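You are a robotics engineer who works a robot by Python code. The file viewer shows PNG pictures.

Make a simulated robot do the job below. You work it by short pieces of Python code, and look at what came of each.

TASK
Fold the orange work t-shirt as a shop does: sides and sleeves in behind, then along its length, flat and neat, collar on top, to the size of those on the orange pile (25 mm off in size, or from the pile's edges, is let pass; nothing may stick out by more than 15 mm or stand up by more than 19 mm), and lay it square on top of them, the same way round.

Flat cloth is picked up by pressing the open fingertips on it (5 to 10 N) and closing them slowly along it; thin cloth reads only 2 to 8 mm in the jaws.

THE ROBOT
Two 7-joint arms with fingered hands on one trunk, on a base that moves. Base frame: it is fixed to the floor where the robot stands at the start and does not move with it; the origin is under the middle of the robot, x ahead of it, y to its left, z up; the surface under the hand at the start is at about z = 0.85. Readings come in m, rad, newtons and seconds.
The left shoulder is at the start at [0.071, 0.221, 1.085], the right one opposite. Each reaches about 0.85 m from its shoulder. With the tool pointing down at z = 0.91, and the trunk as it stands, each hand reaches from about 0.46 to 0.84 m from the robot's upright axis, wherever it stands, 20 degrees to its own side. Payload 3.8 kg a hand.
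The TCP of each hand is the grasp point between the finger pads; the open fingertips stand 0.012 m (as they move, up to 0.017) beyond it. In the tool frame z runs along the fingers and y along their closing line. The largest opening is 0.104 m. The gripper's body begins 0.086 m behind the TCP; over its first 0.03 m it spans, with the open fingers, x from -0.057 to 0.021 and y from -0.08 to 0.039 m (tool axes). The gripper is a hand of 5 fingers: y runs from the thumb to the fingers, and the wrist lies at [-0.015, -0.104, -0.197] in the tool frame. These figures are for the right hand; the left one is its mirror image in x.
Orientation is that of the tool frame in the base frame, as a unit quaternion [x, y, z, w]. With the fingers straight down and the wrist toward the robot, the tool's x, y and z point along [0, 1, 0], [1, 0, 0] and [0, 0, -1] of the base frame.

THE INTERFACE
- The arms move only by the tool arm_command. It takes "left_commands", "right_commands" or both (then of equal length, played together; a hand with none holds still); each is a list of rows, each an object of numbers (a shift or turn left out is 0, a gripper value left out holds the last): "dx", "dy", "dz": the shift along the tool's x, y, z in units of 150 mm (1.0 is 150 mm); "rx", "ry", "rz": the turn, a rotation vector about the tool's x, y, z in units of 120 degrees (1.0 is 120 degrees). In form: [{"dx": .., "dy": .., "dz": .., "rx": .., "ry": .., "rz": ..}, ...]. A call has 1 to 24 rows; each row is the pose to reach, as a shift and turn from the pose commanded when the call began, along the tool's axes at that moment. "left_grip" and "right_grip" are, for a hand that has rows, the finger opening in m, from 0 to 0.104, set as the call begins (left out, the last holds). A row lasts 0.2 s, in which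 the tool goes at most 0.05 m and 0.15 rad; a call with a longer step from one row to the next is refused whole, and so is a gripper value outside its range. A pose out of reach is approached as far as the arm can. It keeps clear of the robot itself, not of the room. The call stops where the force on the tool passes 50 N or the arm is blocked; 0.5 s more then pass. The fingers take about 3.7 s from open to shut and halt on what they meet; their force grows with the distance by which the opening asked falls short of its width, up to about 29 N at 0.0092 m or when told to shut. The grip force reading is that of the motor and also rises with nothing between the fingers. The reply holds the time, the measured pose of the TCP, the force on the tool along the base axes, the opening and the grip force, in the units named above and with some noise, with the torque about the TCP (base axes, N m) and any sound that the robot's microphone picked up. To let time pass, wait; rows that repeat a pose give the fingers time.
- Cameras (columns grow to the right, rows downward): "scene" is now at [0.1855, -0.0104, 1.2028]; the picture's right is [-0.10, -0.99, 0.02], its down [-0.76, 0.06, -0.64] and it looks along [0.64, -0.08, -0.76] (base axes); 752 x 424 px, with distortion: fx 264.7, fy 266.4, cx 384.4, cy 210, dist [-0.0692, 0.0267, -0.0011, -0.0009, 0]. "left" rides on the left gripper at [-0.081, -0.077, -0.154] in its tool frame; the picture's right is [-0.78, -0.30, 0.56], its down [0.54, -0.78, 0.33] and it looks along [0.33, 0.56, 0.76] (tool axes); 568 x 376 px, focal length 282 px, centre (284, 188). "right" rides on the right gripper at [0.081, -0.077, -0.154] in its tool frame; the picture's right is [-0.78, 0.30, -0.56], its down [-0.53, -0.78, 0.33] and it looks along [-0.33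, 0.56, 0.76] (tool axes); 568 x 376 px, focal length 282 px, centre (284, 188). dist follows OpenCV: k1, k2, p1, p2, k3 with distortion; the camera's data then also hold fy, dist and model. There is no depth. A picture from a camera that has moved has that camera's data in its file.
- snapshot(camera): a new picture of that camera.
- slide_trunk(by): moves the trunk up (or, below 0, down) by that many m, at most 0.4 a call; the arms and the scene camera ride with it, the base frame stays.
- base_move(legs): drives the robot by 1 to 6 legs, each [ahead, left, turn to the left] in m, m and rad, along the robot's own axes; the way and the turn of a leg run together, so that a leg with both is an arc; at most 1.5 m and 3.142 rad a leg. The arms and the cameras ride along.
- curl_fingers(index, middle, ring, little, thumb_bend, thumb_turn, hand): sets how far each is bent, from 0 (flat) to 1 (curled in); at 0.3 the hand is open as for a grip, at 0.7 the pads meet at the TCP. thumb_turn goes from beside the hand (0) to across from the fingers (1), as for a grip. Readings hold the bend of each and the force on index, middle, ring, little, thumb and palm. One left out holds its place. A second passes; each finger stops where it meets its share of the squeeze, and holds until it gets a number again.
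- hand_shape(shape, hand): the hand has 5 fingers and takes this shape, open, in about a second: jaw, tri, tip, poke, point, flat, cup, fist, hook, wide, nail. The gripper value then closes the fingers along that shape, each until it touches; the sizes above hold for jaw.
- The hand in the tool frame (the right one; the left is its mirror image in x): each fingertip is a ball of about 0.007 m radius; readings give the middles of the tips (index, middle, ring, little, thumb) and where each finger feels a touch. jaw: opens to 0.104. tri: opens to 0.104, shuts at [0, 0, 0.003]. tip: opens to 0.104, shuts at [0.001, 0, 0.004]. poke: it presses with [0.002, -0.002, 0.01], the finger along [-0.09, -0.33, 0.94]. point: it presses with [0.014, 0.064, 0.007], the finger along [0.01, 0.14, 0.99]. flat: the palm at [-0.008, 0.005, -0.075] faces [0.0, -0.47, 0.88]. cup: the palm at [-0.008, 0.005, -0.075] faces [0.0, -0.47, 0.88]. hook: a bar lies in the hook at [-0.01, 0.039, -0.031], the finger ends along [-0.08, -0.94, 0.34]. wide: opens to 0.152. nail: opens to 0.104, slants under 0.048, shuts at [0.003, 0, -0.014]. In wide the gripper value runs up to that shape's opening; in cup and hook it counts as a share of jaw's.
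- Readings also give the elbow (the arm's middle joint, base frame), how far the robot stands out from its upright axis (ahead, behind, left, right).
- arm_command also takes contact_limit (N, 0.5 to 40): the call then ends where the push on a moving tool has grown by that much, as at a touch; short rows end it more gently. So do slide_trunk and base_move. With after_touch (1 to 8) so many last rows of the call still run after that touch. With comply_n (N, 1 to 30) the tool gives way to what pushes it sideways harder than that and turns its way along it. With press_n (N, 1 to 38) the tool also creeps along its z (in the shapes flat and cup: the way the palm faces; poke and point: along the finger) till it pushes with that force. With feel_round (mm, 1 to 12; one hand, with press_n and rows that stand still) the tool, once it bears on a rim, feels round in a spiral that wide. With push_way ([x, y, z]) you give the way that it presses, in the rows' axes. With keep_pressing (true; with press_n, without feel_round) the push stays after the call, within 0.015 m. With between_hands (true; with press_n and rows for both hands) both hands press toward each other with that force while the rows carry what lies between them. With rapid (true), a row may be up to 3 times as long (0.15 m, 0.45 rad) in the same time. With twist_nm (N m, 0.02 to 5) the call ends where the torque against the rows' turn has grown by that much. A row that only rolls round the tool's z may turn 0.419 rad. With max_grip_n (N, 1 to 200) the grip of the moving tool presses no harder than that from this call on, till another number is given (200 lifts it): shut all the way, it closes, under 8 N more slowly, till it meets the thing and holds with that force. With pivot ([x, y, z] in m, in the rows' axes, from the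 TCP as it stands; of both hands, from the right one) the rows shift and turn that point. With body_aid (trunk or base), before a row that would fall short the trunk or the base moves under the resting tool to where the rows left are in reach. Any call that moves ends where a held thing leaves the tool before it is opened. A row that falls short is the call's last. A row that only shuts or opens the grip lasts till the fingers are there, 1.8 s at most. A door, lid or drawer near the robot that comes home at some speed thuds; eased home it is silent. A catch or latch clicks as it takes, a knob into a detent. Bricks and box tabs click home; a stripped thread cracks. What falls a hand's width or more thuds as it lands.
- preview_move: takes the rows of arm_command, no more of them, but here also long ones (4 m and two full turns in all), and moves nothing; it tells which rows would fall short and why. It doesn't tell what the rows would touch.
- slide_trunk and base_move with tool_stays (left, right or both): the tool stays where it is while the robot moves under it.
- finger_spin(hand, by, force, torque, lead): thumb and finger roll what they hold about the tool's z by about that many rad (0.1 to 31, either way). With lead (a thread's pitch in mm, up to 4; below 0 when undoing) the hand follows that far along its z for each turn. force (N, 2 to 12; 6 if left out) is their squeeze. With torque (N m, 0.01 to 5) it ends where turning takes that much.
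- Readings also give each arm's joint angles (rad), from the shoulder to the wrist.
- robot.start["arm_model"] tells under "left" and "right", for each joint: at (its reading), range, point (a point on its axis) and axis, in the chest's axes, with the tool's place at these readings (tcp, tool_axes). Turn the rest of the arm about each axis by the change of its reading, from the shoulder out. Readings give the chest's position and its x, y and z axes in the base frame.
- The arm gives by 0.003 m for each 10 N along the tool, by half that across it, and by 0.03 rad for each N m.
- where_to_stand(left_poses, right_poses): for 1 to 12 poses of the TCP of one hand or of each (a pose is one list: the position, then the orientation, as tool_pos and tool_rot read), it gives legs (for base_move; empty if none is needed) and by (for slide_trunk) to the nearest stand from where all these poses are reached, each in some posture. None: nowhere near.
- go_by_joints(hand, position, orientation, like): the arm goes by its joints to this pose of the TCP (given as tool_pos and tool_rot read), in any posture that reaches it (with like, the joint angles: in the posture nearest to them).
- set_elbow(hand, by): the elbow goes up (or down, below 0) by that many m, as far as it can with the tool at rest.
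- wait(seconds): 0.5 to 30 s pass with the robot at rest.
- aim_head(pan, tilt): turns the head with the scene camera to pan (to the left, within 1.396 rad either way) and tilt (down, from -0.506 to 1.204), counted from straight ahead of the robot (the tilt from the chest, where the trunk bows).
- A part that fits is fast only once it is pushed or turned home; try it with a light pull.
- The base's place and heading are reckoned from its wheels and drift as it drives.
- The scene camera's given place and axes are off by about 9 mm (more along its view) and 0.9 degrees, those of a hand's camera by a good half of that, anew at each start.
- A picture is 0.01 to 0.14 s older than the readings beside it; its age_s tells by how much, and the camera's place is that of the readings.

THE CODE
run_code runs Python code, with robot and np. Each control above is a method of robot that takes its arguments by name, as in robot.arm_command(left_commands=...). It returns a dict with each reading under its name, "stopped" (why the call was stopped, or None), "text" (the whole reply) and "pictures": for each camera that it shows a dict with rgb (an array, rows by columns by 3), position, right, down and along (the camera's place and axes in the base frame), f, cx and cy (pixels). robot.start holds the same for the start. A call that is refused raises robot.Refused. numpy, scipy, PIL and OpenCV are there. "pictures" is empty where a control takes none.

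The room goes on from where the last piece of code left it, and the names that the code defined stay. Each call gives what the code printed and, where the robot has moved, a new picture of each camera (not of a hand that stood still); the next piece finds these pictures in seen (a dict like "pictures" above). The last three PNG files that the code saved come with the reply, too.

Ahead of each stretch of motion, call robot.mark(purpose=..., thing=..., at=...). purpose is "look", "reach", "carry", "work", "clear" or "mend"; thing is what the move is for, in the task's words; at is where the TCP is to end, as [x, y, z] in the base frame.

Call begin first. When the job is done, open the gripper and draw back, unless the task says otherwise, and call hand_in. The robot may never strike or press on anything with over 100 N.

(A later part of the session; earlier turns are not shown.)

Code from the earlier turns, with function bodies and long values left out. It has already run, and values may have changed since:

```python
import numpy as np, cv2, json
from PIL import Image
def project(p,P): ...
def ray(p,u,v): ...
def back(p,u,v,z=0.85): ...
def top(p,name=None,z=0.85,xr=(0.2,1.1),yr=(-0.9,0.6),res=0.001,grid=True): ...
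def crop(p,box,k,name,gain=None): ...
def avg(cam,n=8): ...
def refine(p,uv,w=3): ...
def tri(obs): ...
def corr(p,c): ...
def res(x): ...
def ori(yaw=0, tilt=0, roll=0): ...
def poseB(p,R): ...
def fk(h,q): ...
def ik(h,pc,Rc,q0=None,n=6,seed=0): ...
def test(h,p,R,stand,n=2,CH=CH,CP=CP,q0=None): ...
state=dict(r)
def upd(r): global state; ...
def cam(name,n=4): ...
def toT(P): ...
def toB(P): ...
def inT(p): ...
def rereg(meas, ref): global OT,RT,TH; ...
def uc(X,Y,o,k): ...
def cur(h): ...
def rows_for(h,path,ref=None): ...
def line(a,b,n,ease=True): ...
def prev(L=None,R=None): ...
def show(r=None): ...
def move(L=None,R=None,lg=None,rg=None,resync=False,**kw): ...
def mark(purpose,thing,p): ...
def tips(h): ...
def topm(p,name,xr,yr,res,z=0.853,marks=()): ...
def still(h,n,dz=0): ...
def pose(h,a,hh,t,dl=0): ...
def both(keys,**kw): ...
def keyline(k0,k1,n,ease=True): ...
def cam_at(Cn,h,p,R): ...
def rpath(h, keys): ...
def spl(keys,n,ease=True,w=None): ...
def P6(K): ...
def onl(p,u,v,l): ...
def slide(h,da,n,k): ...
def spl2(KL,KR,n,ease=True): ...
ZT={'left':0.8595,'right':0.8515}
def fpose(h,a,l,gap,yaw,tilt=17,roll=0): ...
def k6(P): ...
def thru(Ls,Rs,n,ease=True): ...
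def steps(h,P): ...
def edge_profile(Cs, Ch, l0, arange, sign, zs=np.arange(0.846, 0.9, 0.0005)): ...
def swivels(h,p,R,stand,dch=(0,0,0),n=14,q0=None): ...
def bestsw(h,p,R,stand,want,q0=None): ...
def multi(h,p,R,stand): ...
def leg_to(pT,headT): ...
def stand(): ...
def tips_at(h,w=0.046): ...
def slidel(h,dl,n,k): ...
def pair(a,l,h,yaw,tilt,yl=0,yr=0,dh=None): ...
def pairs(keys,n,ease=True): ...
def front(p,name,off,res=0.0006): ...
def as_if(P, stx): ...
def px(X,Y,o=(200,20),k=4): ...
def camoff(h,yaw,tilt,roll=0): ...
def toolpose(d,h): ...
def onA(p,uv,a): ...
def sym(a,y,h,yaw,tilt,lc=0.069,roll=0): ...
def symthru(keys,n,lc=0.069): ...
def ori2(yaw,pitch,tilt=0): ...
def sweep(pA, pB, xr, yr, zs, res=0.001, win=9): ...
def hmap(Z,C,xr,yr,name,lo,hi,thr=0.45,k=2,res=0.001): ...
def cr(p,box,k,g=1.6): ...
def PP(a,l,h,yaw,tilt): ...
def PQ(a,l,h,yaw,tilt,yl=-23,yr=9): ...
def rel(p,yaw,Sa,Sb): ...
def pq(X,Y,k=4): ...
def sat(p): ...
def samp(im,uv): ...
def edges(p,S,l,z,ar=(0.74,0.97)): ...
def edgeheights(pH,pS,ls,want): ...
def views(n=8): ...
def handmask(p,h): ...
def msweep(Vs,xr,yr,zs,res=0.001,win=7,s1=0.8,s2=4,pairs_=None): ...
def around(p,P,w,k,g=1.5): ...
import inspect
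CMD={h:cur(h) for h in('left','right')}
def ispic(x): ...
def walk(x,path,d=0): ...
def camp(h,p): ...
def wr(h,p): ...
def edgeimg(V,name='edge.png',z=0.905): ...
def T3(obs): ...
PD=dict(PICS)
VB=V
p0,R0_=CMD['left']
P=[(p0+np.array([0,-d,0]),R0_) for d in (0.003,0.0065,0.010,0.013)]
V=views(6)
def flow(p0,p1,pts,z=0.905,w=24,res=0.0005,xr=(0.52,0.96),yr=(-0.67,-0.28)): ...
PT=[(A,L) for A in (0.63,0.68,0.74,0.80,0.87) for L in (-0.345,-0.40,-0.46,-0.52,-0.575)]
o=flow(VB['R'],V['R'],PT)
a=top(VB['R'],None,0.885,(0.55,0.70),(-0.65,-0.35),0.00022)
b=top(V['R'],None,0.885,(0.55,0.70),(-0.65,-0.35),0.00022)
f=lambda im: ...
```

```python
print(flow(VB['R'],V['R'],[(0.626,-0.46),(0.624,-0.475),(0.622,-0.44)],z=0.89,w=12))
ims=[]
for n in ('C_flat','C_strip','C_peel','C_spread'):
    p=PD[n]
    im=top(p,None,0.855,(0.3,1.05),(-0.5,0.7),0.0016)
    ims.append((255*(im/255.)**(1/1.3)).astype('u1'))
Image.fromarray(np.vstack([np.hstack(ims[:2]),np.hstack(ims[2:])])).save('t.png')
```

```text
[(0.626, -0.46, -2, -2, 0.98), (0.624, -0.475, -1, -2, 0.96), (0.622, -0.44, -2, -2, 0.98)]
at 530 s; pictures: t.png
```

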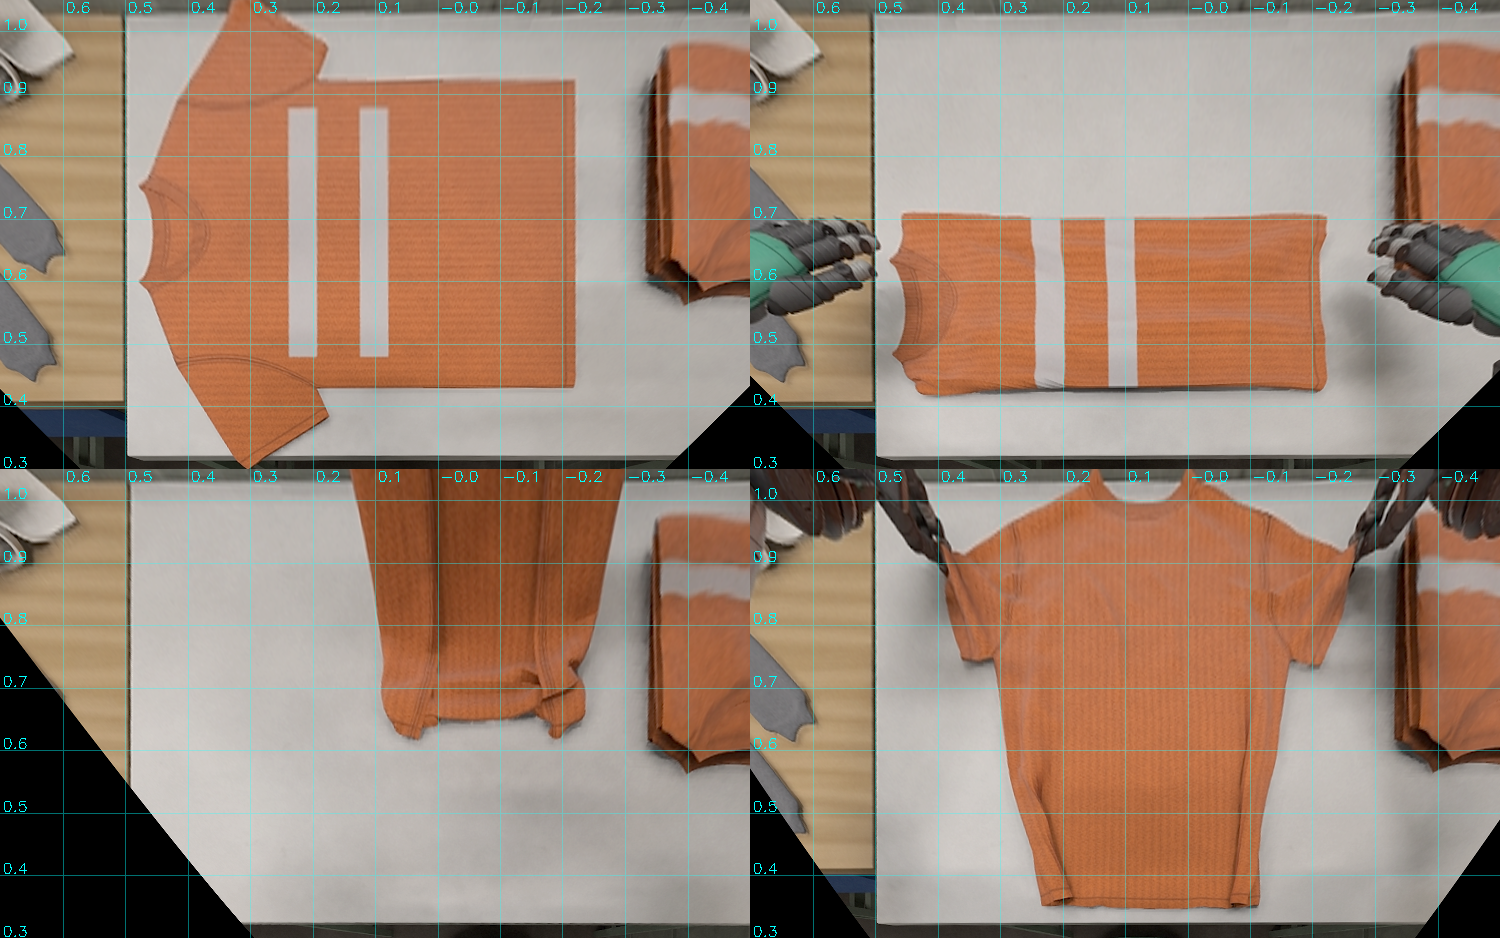

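```python
p0,R0_=CMD['left']
P1=[(p0+np.array([0,d,0]),R0_) for d in (0.004,0.008,0.0115,0.0125)]
P1+=[(p0+np.array([0,0.0125,d]),R0_) for d in (0.006,0.018)]
keep=CMD['left']; CMD['left']=P1[-1]
Wp=[fpose('left',0.585,-0.49,0.075,-31,14),fpose('left',0.555,-0.405,0.085,-33,16)]
P2=thru(Wp,[CMD['right']]*2,7)[0]; CMD['left']=keep
P=P1+P2; print(steps('left',P)); t=prev(P); print(t[:60])
if t.startswith('every'):
    mark('mend','orange work t-shirt',P[-1][0])
    r=move(P); show()
    V=views(8); edgeimg(V)
    Image.fromarray(cr(V['L'],(150,20,450,220),4,1.7)).save('l.png')
    print(V['L']['position'].round(3))
```

```text
(np.float64(0.022), 0.012)
every row is in reach
left fingertips at the last pose, as n
t 533.1 stopped None
left [ 0.468  -0.3622  0.9021] ypr [-32.9  15.7   0.1] F [ 0.  -0.9 -0.2] w 0.096 gf 0.1 ff [0.0, 0.0, 0.1, 0.0, 0.0, 0.0] elb [0.4  0.06 1.02] q [ 1.57  0.4  -1.43  2.04  0.54 -1.42  1.27]
right [ 0.5989 -0.5216  1.0294] ypr [2.3 1.3 0.2] F [0.8 0.2 0.6] w 0.096 gf 0.1 ff [0.0, 0.1, 0.1, 0.0, 0.1, 0.0] elb [ 0.24 -0.58  1.02] q [ 1.46  0.5  -0.53  1.38  0.84 -1.65  0.16]
[ 0.327 -0.366  1.025]
at 533 s; pictures: scene, left, edge.png, l.png
```

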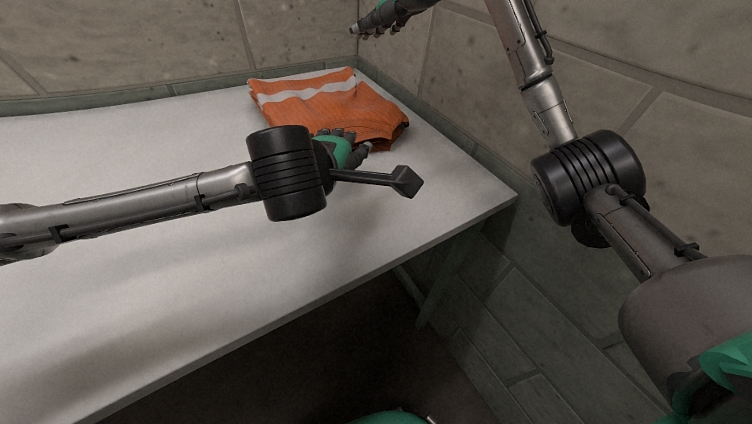

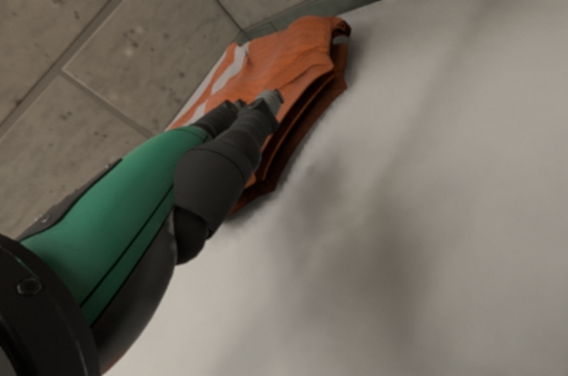

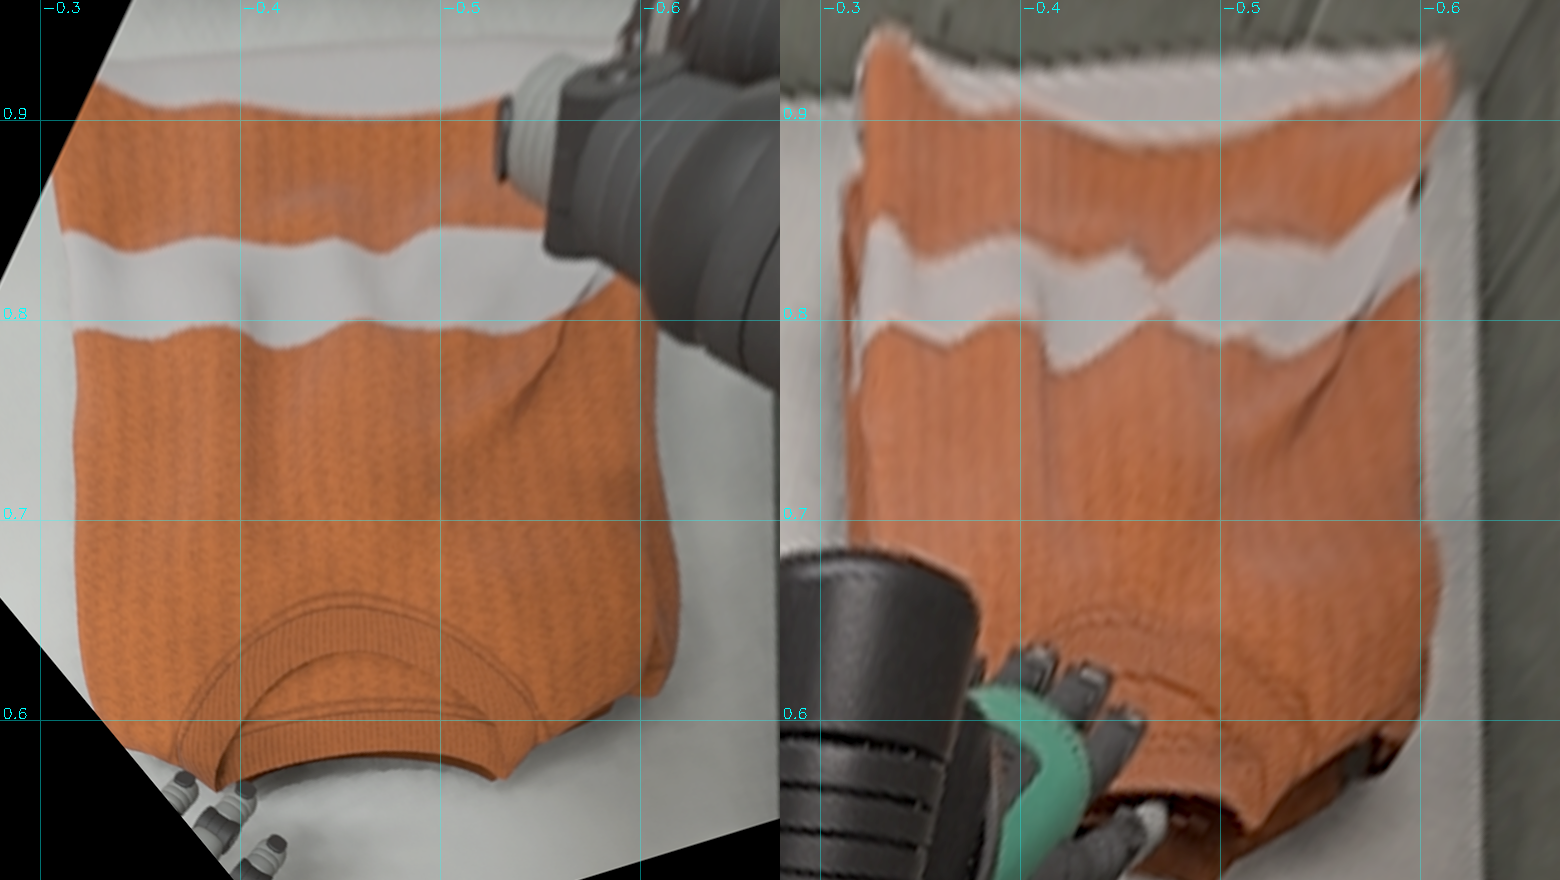

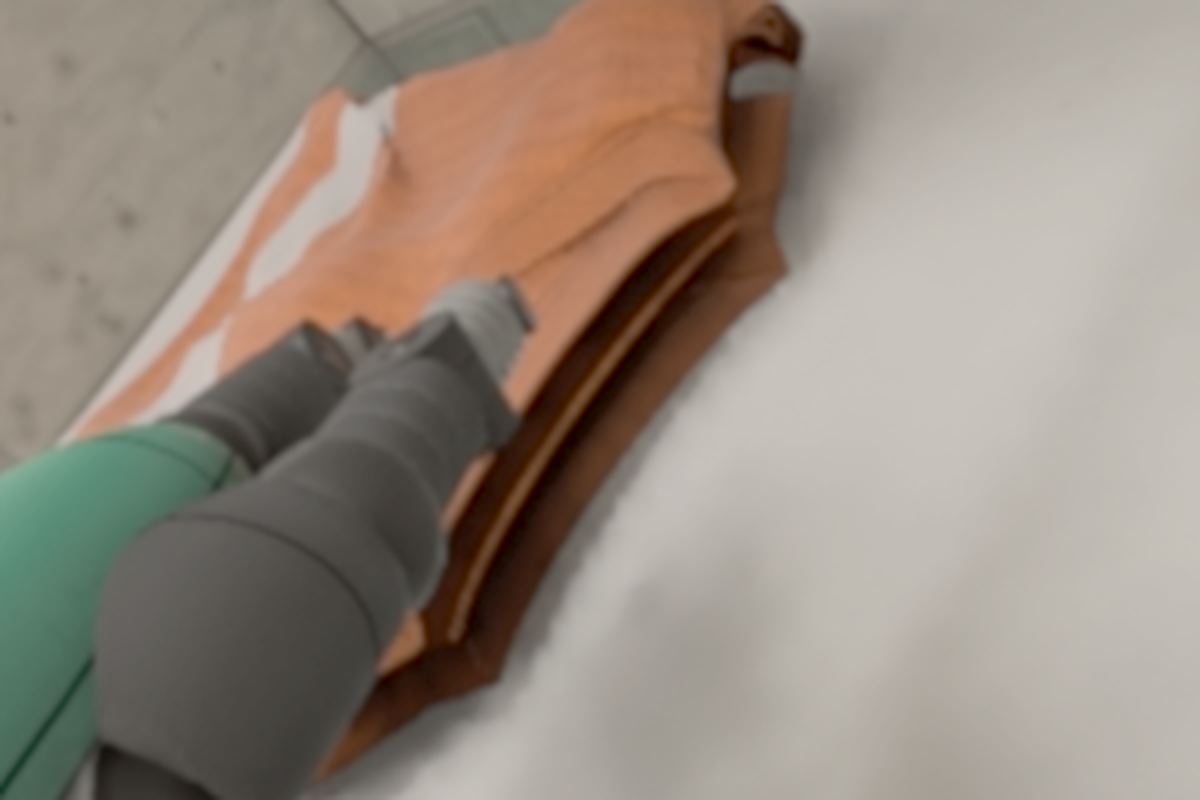

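```python
VC=V
tgt=(np.array([0.642,-0.569,0.945]),ori(-30,0))
mark('reach','orange work t-shirt',tgt[0])
upd(robot.hand_shape(shape='tri',hand='right')); CMD['right']=cur('right')
print(np.round(state['right_fingertips'],3))
P=thru([CMD['left']],[tgt],9)[1]
print(steps('right',P)); t=prev(None,P); print(t)
```

```text
[[ 0.009  0.061  0.002]
 [-0.01   0.061  0.004]
 [-0.025 -0.007 -0.051]
 [-0.038 -0.009 -0.055]
 [ 0.009 -0.053  0.004]]
(np.float64(0.015), 0.078)
every row is in reach
right fingertips at the last pose, as now bent (base frame): [[0.442, -0.8, 0.944], [0.429, -0.812, 0.942], [0.373, -0.769, 0.997], [0.362, -0.776, 1.001], [0.371, -0.712, 0.942]]
at 534 s; pictures: scene, right
```

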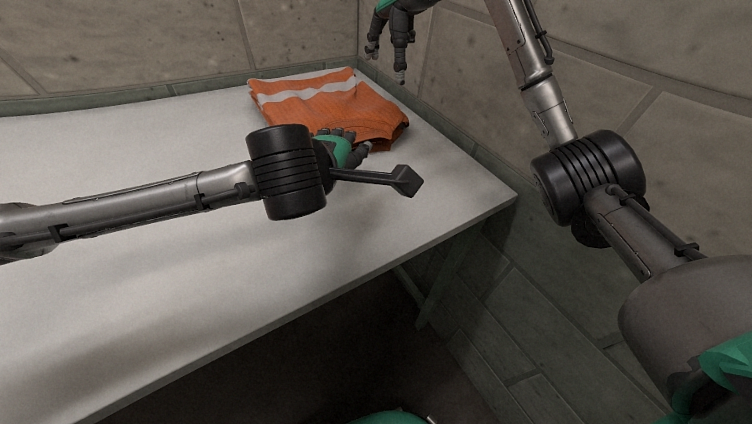

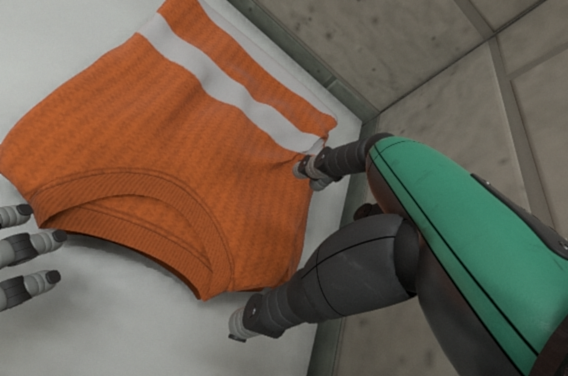

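```python
r=move(None,P,rg=0.036); show(); print(tips('right').round(3))
V=views(6)
Image.fromarray(cr(V['L'],(200,0,420,150),6,1.7)).save('l.png')
im=top(V['R'],None,0.905,(0.55,0.78),(-0.68,-0.45),0.0003)
for t_ in tips('right')[[0,1,4]]: cv2.circle(im,(int((-0.45-t_[1])/0.0003),int((0.78-t_[0])/0.0003)),23,(0,255,0),1)
Image.fromarray((255*(im/255.)**(1/1.3)).astype('u1')).save('t.png')
```

```text
t 536.3 stopped None
left [ 0.4681 -0.362   0.9026] ypr [-32.8  15.7   0.2] F [-0.1 -0.8 -0.3] w 0.096 gf 0.0 ff [0.0, 0.0, 0.1, 0.1, 0.0, 0.1] elb [0.4  0.06 1.02] q [ 1.57  0.4  -1.43  2.03  0.54 -1.42  1.27]
right [ 0.6416 -0.5688  0.9454] ypr [-29.9   0.    0.1] F [ 0.3 -0.1  0.8] w 0.0354 gf 0.0 ff [0.1, 0.0, 0.1, 0.0, 0.0, 0.0] elb [ 0.25 -0.56  1.  ] q [ 1.41  0.43 -0.63  1.19  0.48 -1.55  0.6 ]
[[ 0.668 -0.573  0.941]
 [ 0.658 -0.589  0.941]
 [ 0.623 -0.587  1.001]
 [ 0.616 -0.596  1.006]
 [ 0.619 -0.556  0.942]]
at 536 s; pictures: scene, right, l.png, t.png
```

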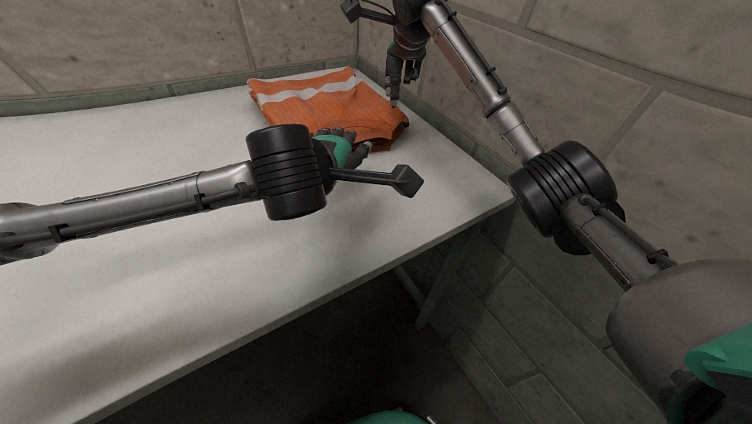

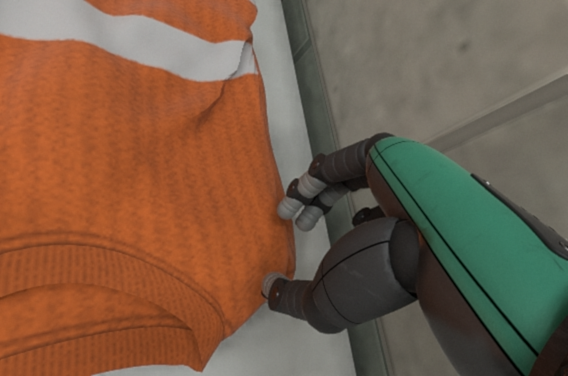

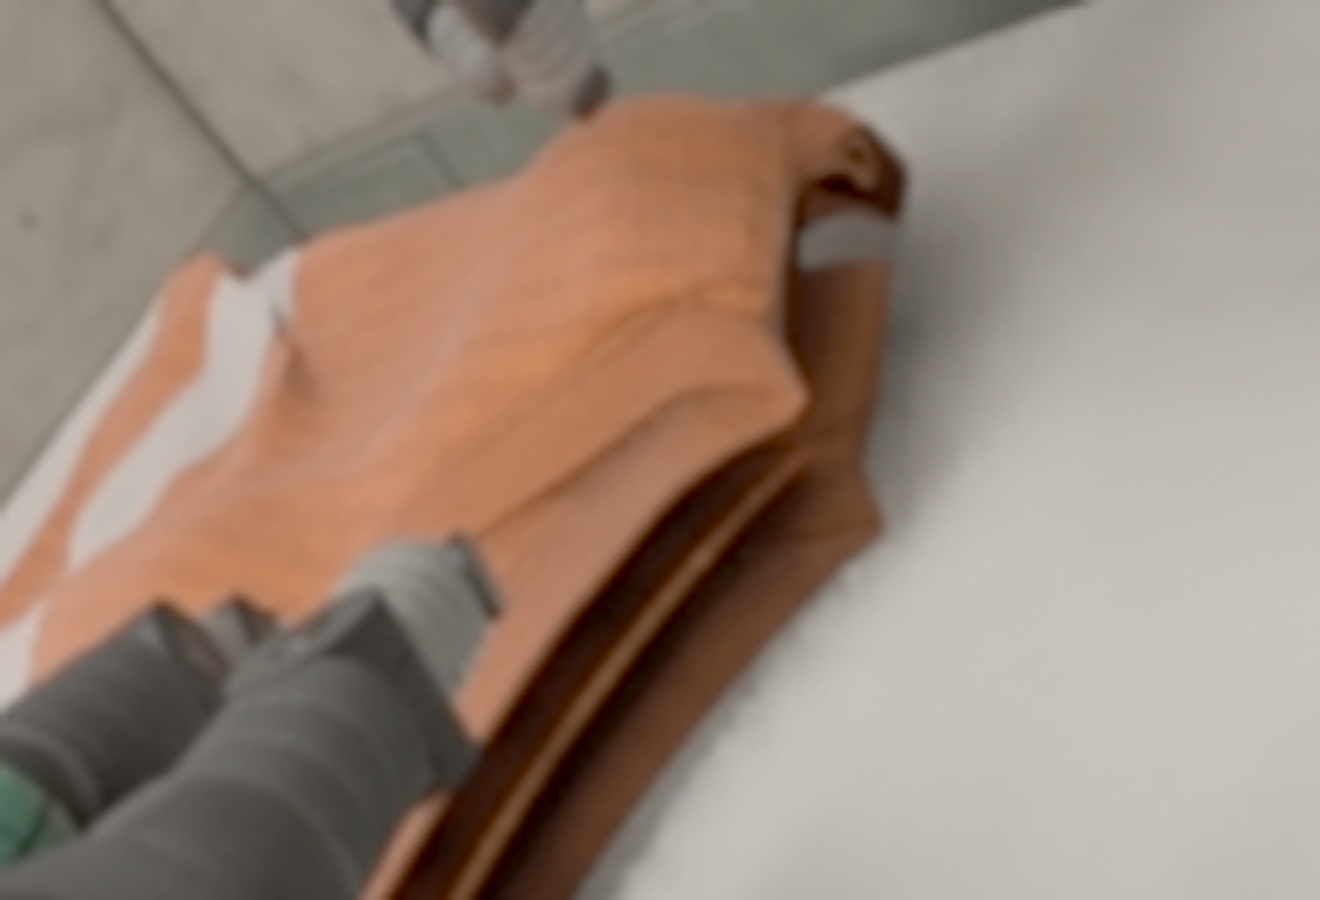

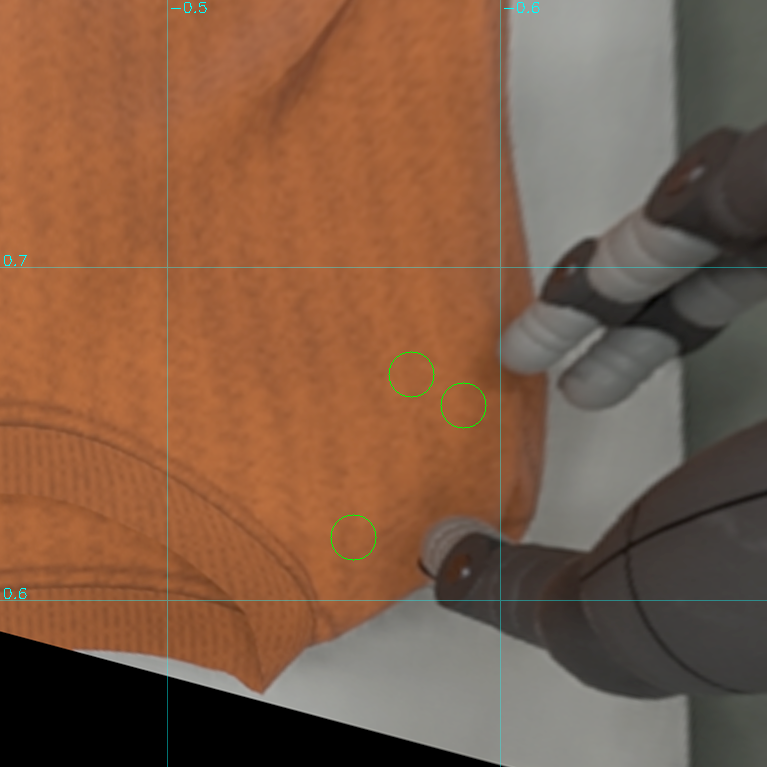

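```python
p0,Rr=CMD['right']
P=[(np.array([p0[0],p0[1],z]),Rr) for z in (0.932,0.922,0.914,0.908,0.903,0.899,0.895,0.891)]
mark('work','orange work t-shirt',P[-2][0])
r=move(None,P,contact_limit=2.5,resync=True); show(); print(tips('right').round(3))
VD=views(3)
r=move(None,[CMD['right']]*9,rg=0.0,press_n=3.0,resync=True); show(); print(tips('right').round(3))
V=views(6)
Image.fromarray(np.vstack([cr(v['L'],(200,0,420,110),6,1.7) for v in (VD,V)])).save('l.png')
Image.fromarray(np.hstack([cr(v['R'],(170,130,370,376),4,1.5) for v in (VD,V)])).save('r.png')
```

```text
t 538.7 stopped stopped in row 6 (right hand): the force on the tool changed by as much as was asked; the commanded pose now lies on the row's line, as far along as the tool got
left [ 0.4679 -0.3618  0.9027] ypr [-32.8  15.7   0.2] F [-0.  -0.8 -0.2] w 0.096 gf 0.2 ff [0.1, 0.0, 0.0, 0.1, 0.0, 0.1] elb [0.4  0.06 1.02] q [ 1.57  0.4  -1.43  2.03  0.54 -1.42  1.27]
right [ 0.6419 -0.5692  0.9094] ypr [-29.9   0.1   0.2] F [0.2 0.2 3. ] w 0.0348 gf 0.0 ff [0.0, 0.0, 0.0, 0.0, 0.1, 0.0] elb [ 0.24 -0.56  0.98] q [ 1.34  0.44 -0.64  1.21  0.47 -1.5   0.62]
[[ 0.667 -0.573  0.905]
 [ 0.659 -0.59   0.905]
 [ 0.623 -0.587  0.965]
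 [ 0.617 -0.597  0.97 ]
 [ 0.619 -0.557  0.906]]
t 542.4 stopped None
left [ 0.4679 -0.3618  0.9027] ypr [-32.8  15.7   0.2] F [-0.1 -0.8 -0.1] w 0.096 gf 0.1 ff [0.0, 0.0, 0.1, 0.0, 0.0, 0.0] elb [0.4  0.06 1.02] q [ 1.57  0.4  -1.43  2.03  0.54 -1.42  1.27]
right [ 0.642  -0.5693  0.9072] ypr [-29.9   0.1   0.2] F [0.8 0.5 3.1] w 0.0 gf 29.1 ff [0.0, 0.0, 0.0, 0.0, 0.0, 0.0] elb [ 0.24 -0.56  0.98] q [ 1.33  0.44 -0.64  1.21  0.47 -1.49  0.62]
[[ 0.647 -0.56   0.905]
 [ 0.636 -0.576  0.905]
 [ 0.625 -0.589  0.973]
 [ 0.619 -0.599  0.977]
 [ 0.643 -0.569  0.905]]
at 543 s; pictures: scene, right, l.png, r.png
```

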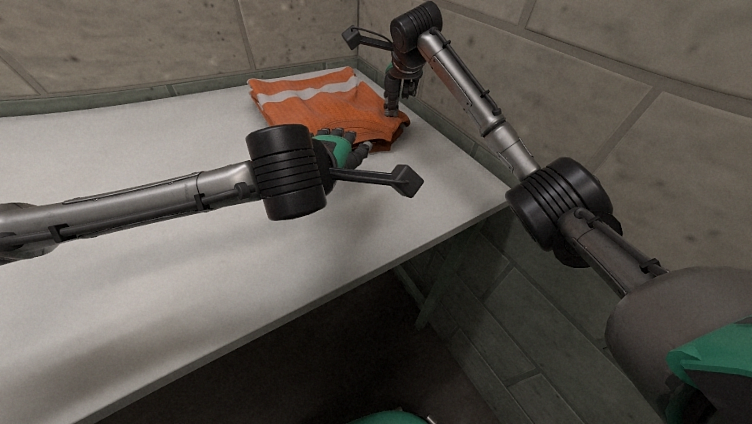

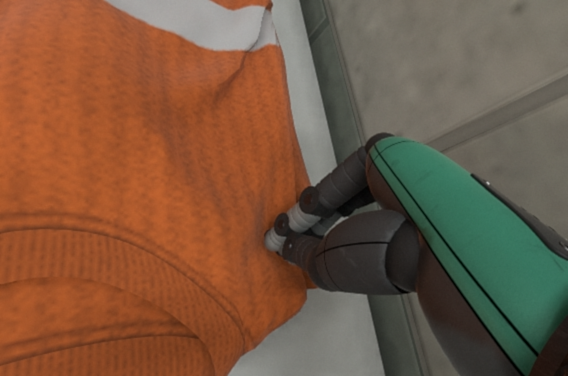

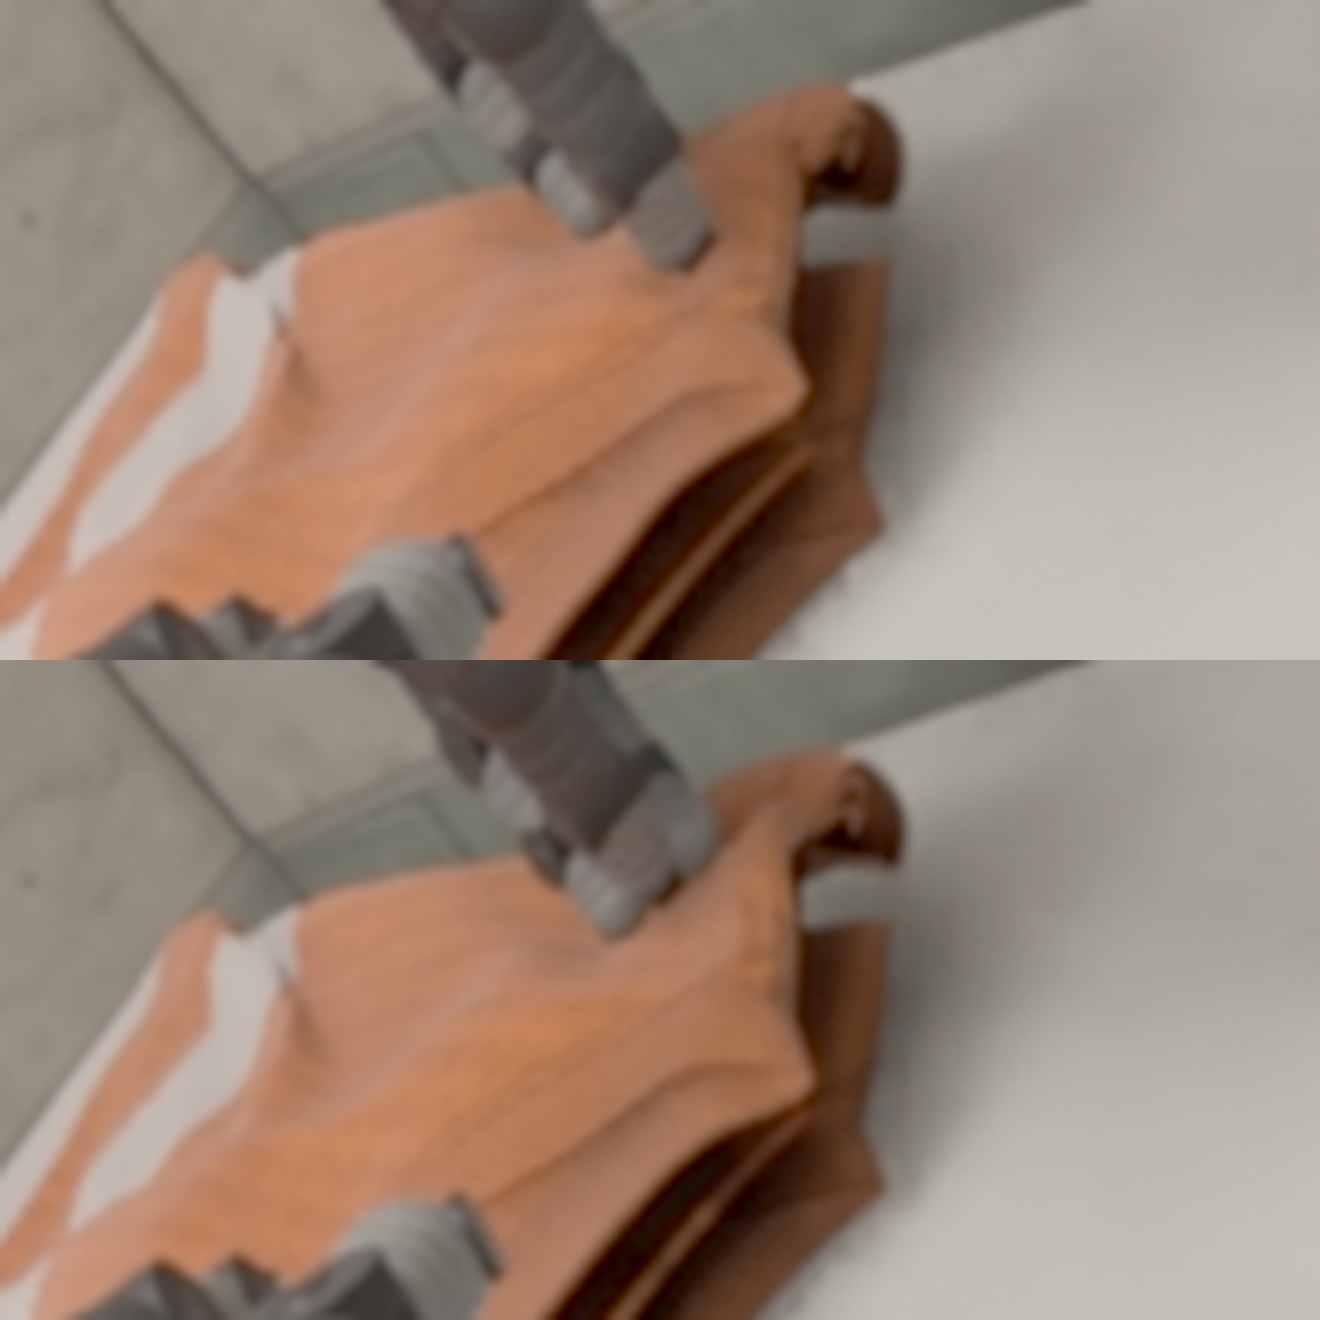

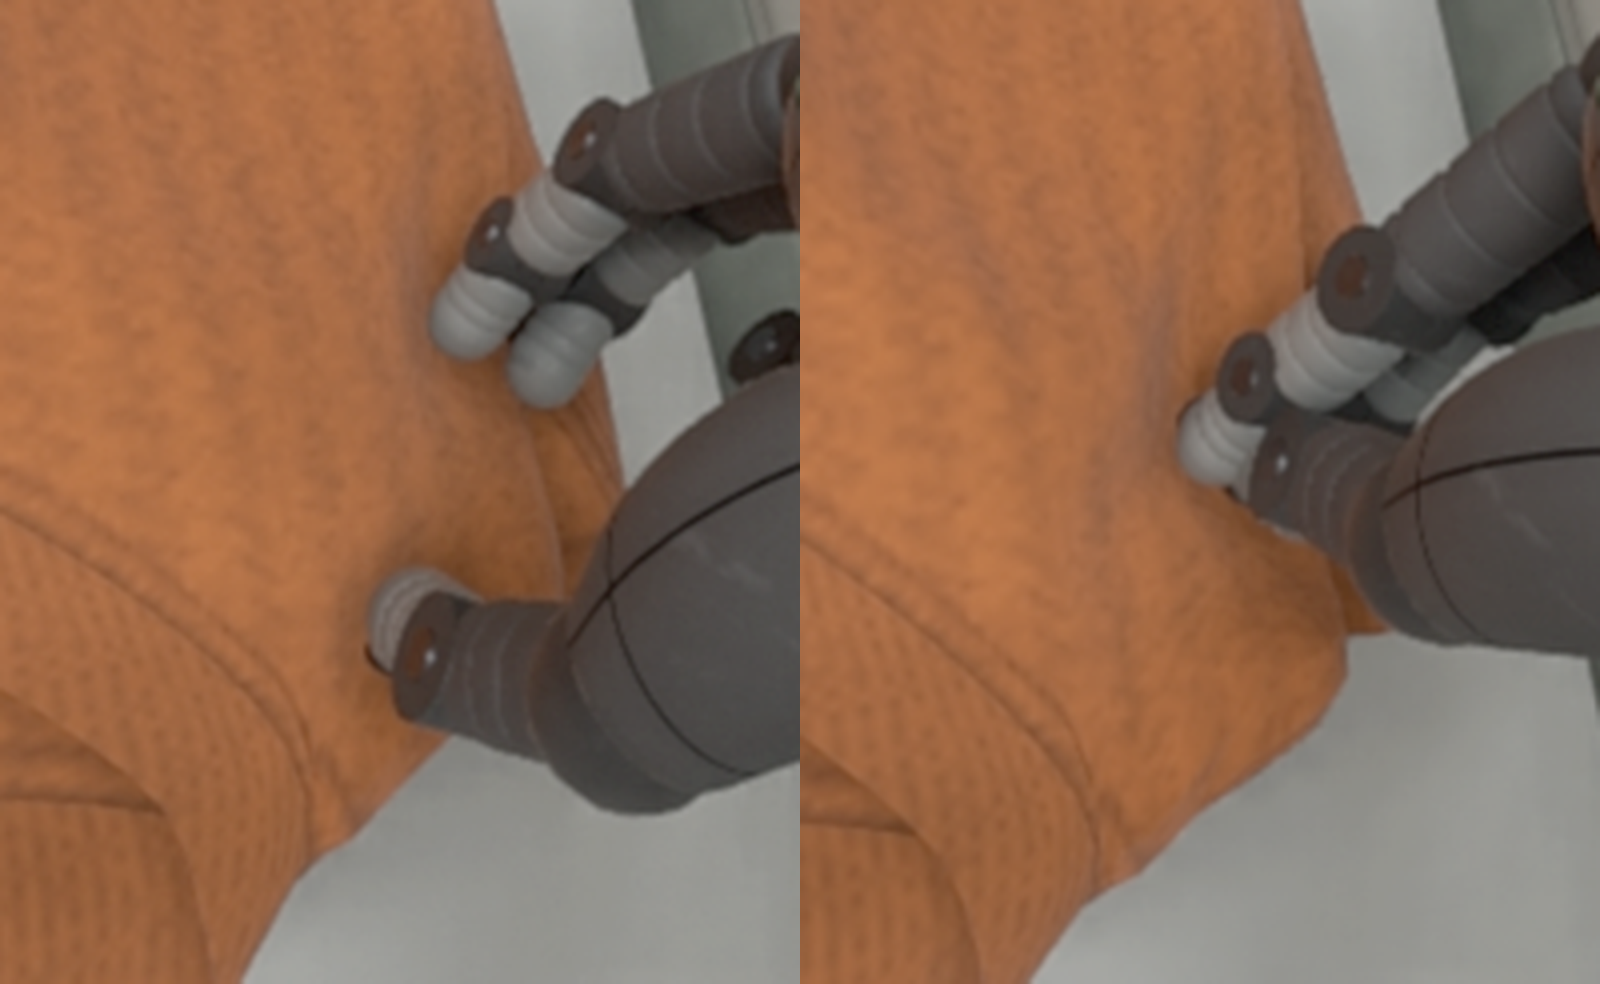

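```python
p0,Rr=CMD['right']
tgt=(np.array([0.640,-0.562,0.945]),ori(-65,0))
mark('mend','orange work t-shirt',tgt[0])
P=[(p0+[0,0,d],Rr) for d in (0.008,0.022,0.036)]
r=move(None,P)
VE=views(4)
upd(robot.hand_shape(shape='jaw',hand='right')); CMD['right']=cur('right')
P=thru([CMD['left']],[tgt],7)[1]
print(steps('right',P)); t=prev(None,P); print(t[:200])
t2=prev(None,[tgt,(np.array([0.64,-0.57,0.90]),tgt[1]),(np.array([0.65,-0.56,0.99]),tgt[1])]); print(t2[:300])
if t.startswith('every') and t2.startswith('every'):
    r=move(None,P,rg=0.046); show(); print(tips('right').round(3))
V=views(6)
Image.fromarray(cr(V['L'],(200,0,420,150),6,1.7)).save('l.png')
ims=[]
for v in (VE,V):
    im=top(v['R'],None,0.905,(0.55,0.78),(-0.68,-0.45),0.0003)
    for t_ in tips('right')[[0,1,2,4]]: cv2.circle(im,(int((-0.45-t_[1])/0.0003),int((0.78-t_[0])/0.0003)),23,(0,255,0),1)
    ims.append((255*(im/255.)**(1/1.3)).astype('u1'))
Image.fromarray(np.hstack(ims)).save('t.png')
```

```text
(np.float64(0.001), 0.109)
every row is in reach
right fingertips at the last pose, as now bent (base frame): [[0.409, -0.81, 0.943], [0.391, -0.811, 0.942], [0.375, -0.81, 0.945], [0.36, -0.805, 0.962], [0.395, -0.692, 0.945]]
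every row is in reach
right fingertips at the last pose, as now bent (base frame): [[0.419, -0.812, 0.988], [0.401, -0.813, 0.987], [0.386, -0.812, 0.99], [0.37, -0.807, 1.007], [0.406, -0.693, 0.99]]
t 547.0 stopped None
left [ 0.4682 -0.362   0.9026] ypr [-32.8  15.7   0.2] F [-0.1 -0.8 -0.2] w 0.096 gf 0.1 ff [0.0, 0.1, 0.1, 0.0, 0.0, 0.0] elb [0.4  0.06 1.02] q [ 1.57  0.4  -1.43  2.03  0.54 -1.42  1.27]
right [ 0.6406 -0.5615  0.9455] ypr [-65.1  -0.    0. ] F [ 0.6 -0.1  0.7] w 0.0453 gf 0.2 ff [0.0, 0.0, 0.0, 0.0, 0.0, 0.0] elb [ 0.28 -0.51  1.02] q [ 1.5   0.25 -0.69  0.99  0.18 -1.79  1.12]
[[ 0.659 -0.585  0.942]
 [ 0.643 -0.593  0.942]
 [ 0.629 -0.601  0.946]
 [ 0.617 -0.61   0.959]
 [ 0.627 -0.533  0.942]]
at 547 s; pictures: scene, right, l.png, t.png
```

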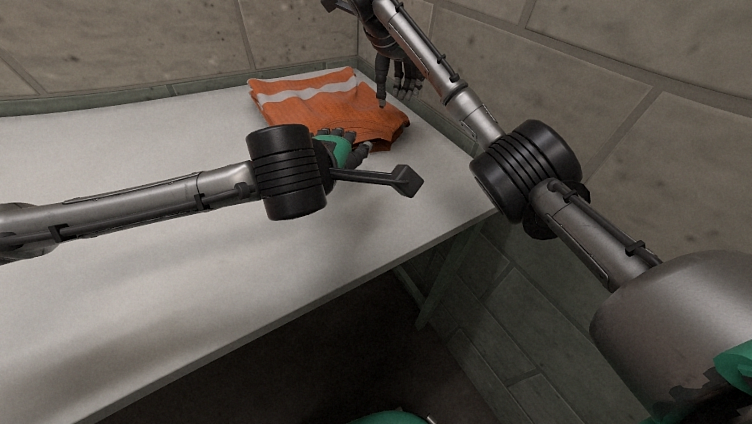

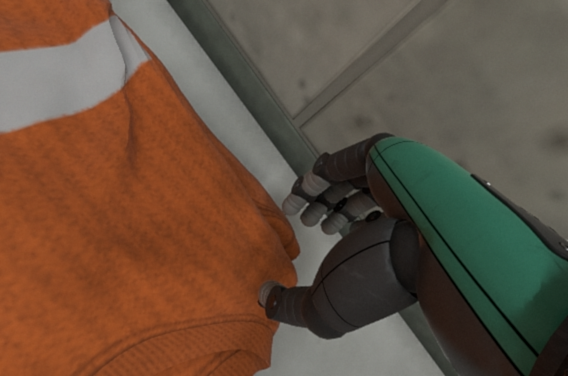

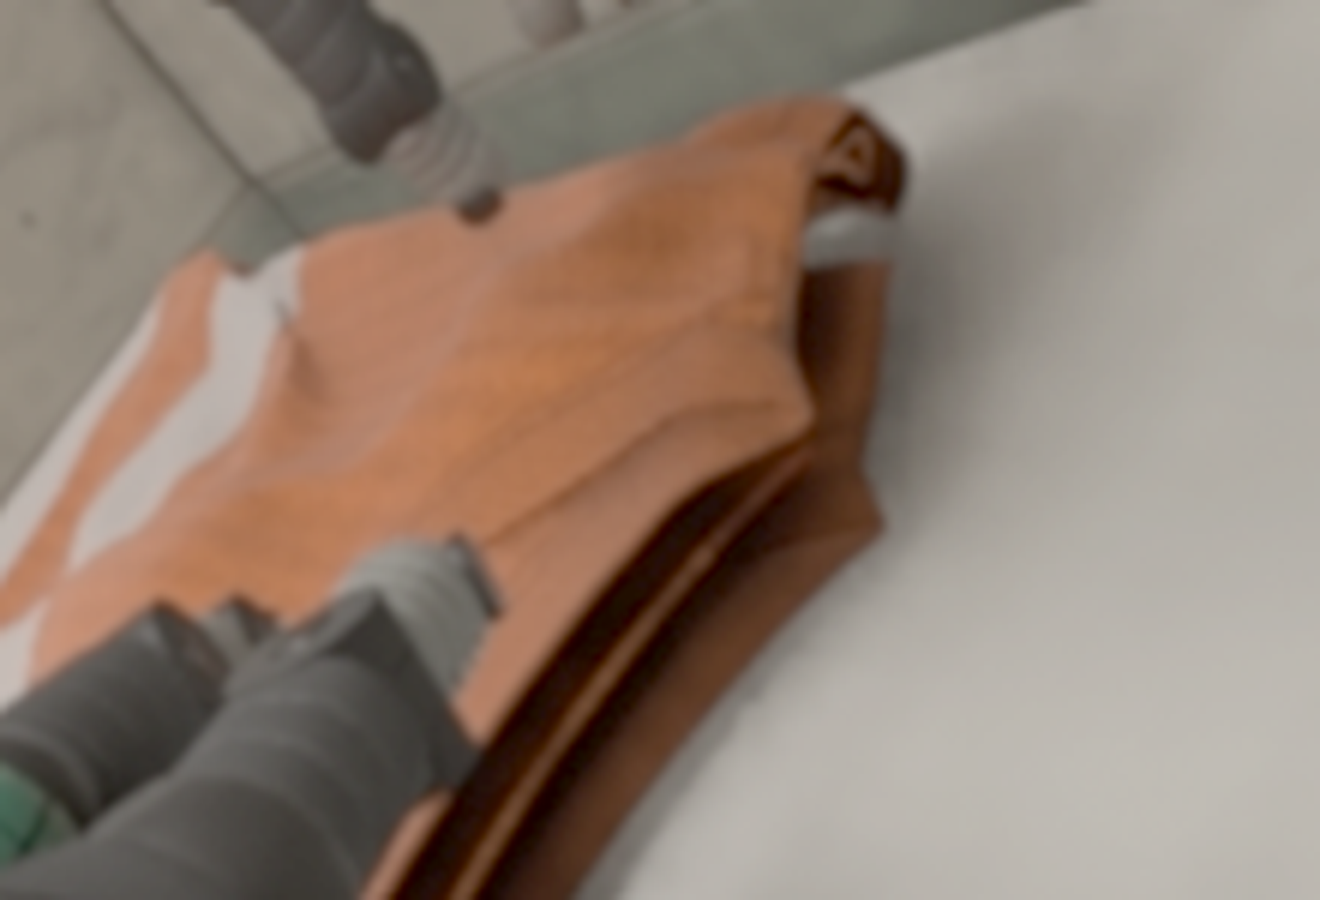

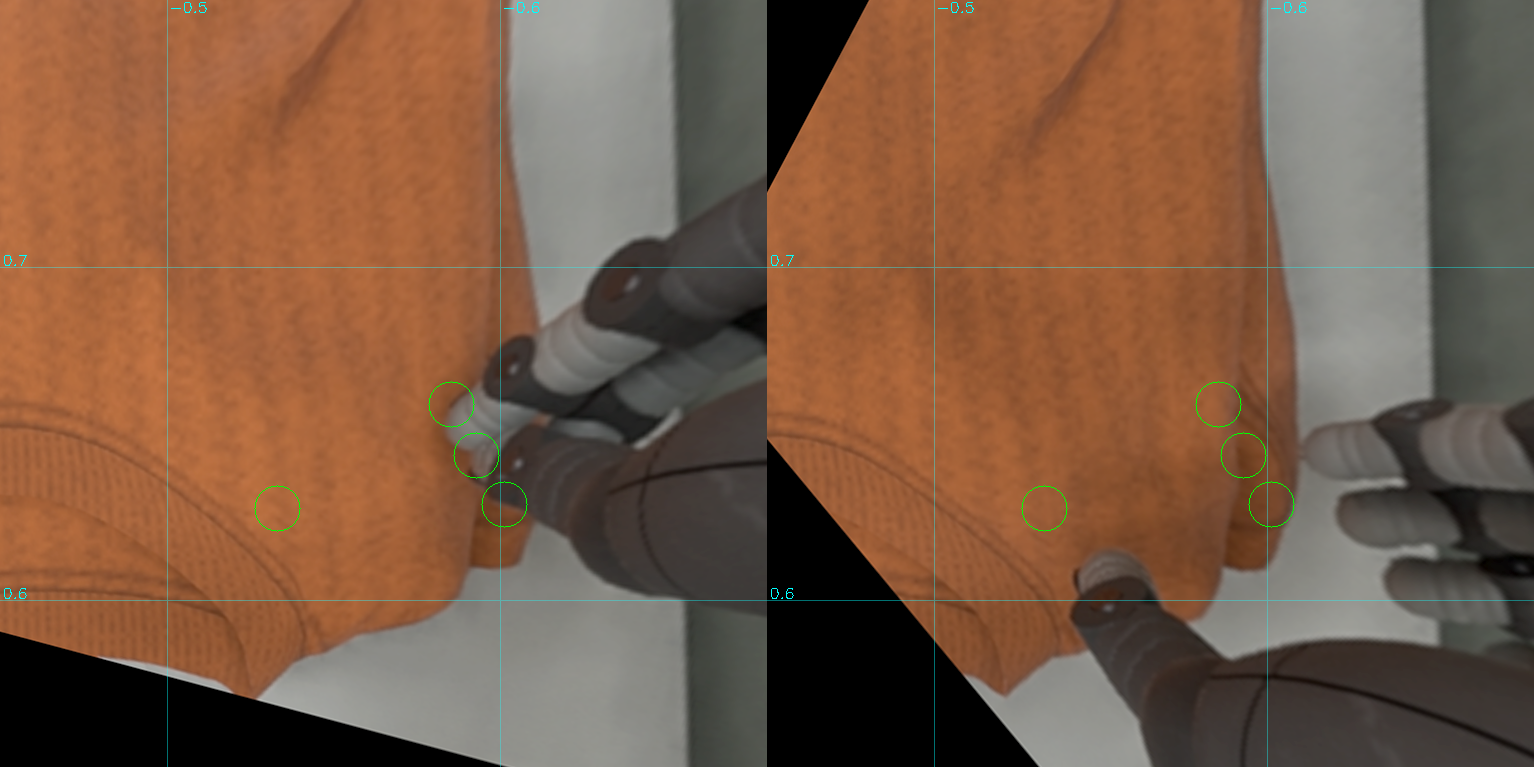

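```python
VF=V
Rr=ori(-74,0)
Wp=[(np.array([0.641,-0.551,0.925]),ori(-72,0)),(np.array([0.641,-0.549,0.911]),Rr)]
P=thru([CMD['left']]*2,Wp,5)[1]
t=prev(None,P); print(t[:30],steps('right',P))
mark('work','orange work t-shirt',P[-1][0])
r=move(None,P); show()
r=move(None,still('right',3),press_n=6.5,resync=True); show(); print(tips('right').round(3))
VD=views(3)
yv=CMD['right'][1].apply([0,1,0])
P=[(CMD['right'][0]-yv*0.004*min(1,(i+1)/8),CMD['right'][1]) for i in range(10)]
r=move(None,P,rg=0.0,press_n=6.5,resync=True); show(); print(tips('right').round(3))
V=views(6)
Image.fromarray(np.vstack([cr(v['L'],(200,0,420,110),6,1.7) for v in (VD,V)])).save('l.png')
Image.fromarray(np.hstack([cr(v['R'],(170,130,370,376),4,1.5) for v in (VD,V)])).save('r.png')
```

```text
every row is in reach
right fi (np.float64(0.009), 0.045)
t 548.5 stopped None
left [ 0.4681 -0.362   0.9026] ypr [-32.8  15.7   0.2] F [-0.4 -1.  -0.2] w 0.096 gf 0.1 ff [0.0, 0.1, 0.1, 0.0, 0.1, 0.0] elb [0.4  0.06 1.02] q [ 1.57  0.4  -1.43  2.03  0.54 -1.42  1.27]
right [ 0.641  -0.5484  0.9117] ypr [-74.3   0.1  -0.2] F [ 0.1 -0.4  0.9] w 0.0453 gf 0.0 ff [0.0, 0.0, 0.1, 0.1, 0.0, 0.1] elb [ 0.29 -0.49  1.01] q [ 1.48  0.17 -0.7   0.89  0.11 -1.81  1.29]
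t 549.3 stopped None
left [ 0.4678 -0.3618  0.9028] ypr [-32.8  15.7   0.2] F [-0.2 -0.9 -0.2] w 0.096 gf 0.0 ff [0.0, 0.1, 0.1, 0.1, 0.1, 0.0] elb [0.4  0.06 1.02] q [ 1.57  0.4  -1.43  2.03  0.54 -1.42  1.27]
right [ 0.6417 -0.5489  0.9079] ypr [-74.3   0.2  -0.1] F [ 0.2 -0.2  3.7] w 0.0456 gf 0.1 ff [0.0, 0.0, 0.0, 0.1, 0.1, 0.0] elb [ 0.29 -0.49  1.01] q [ 1.48  0.17 -0.71  0.89  0.1  -1.8   1.29]
[[ 0.656 -0.575  0.904]
 [ 0.639 -0.58   0.905]
 [ 0.624 -0.586  0.909]
 [ 0.61  -0.593  0.922]
 [ 0.633 -0.519  0.905]]
t 553.9 stopped None
left [ 0.4679 -0.3619  0.9028] ypr [-32.8  15.7   0.2] F [-0.3 -0.7 -0.1] w 0.096 gf 0.0 ff [0.1, 0.0, 0.0, 0.0, 0.0, 0.0] elb [0.4  0.06 1.02] q [ 1.57  0.4  -1.43  2.03  0.54 -1.42  1.27]
right [ 0.641  -0.5466  0.9066] ypr [-74.3   0.5  -0.1] F [ 2.3 -2.1  6.4] w 0.0015 gf 28.4 ff [0.0, 0.0, 0.0, 0.0, 0.0, 0.1] elb [ 0.29 -0.49  1.01] q [ 1.47  0.17 -0.71  0.9   0.1  -1.81  1.3 ]
[[ 0.649 -0.559  0.904]
 [ 0.629 -0.559  0.901]
 [ 0.617 -0.559  0.906]
 [ 0.603 -0.565  0.919]
 [ 0.639 -0.543  0.904]]
at 554 s; pictures: scene, right, l.png, r.png
```

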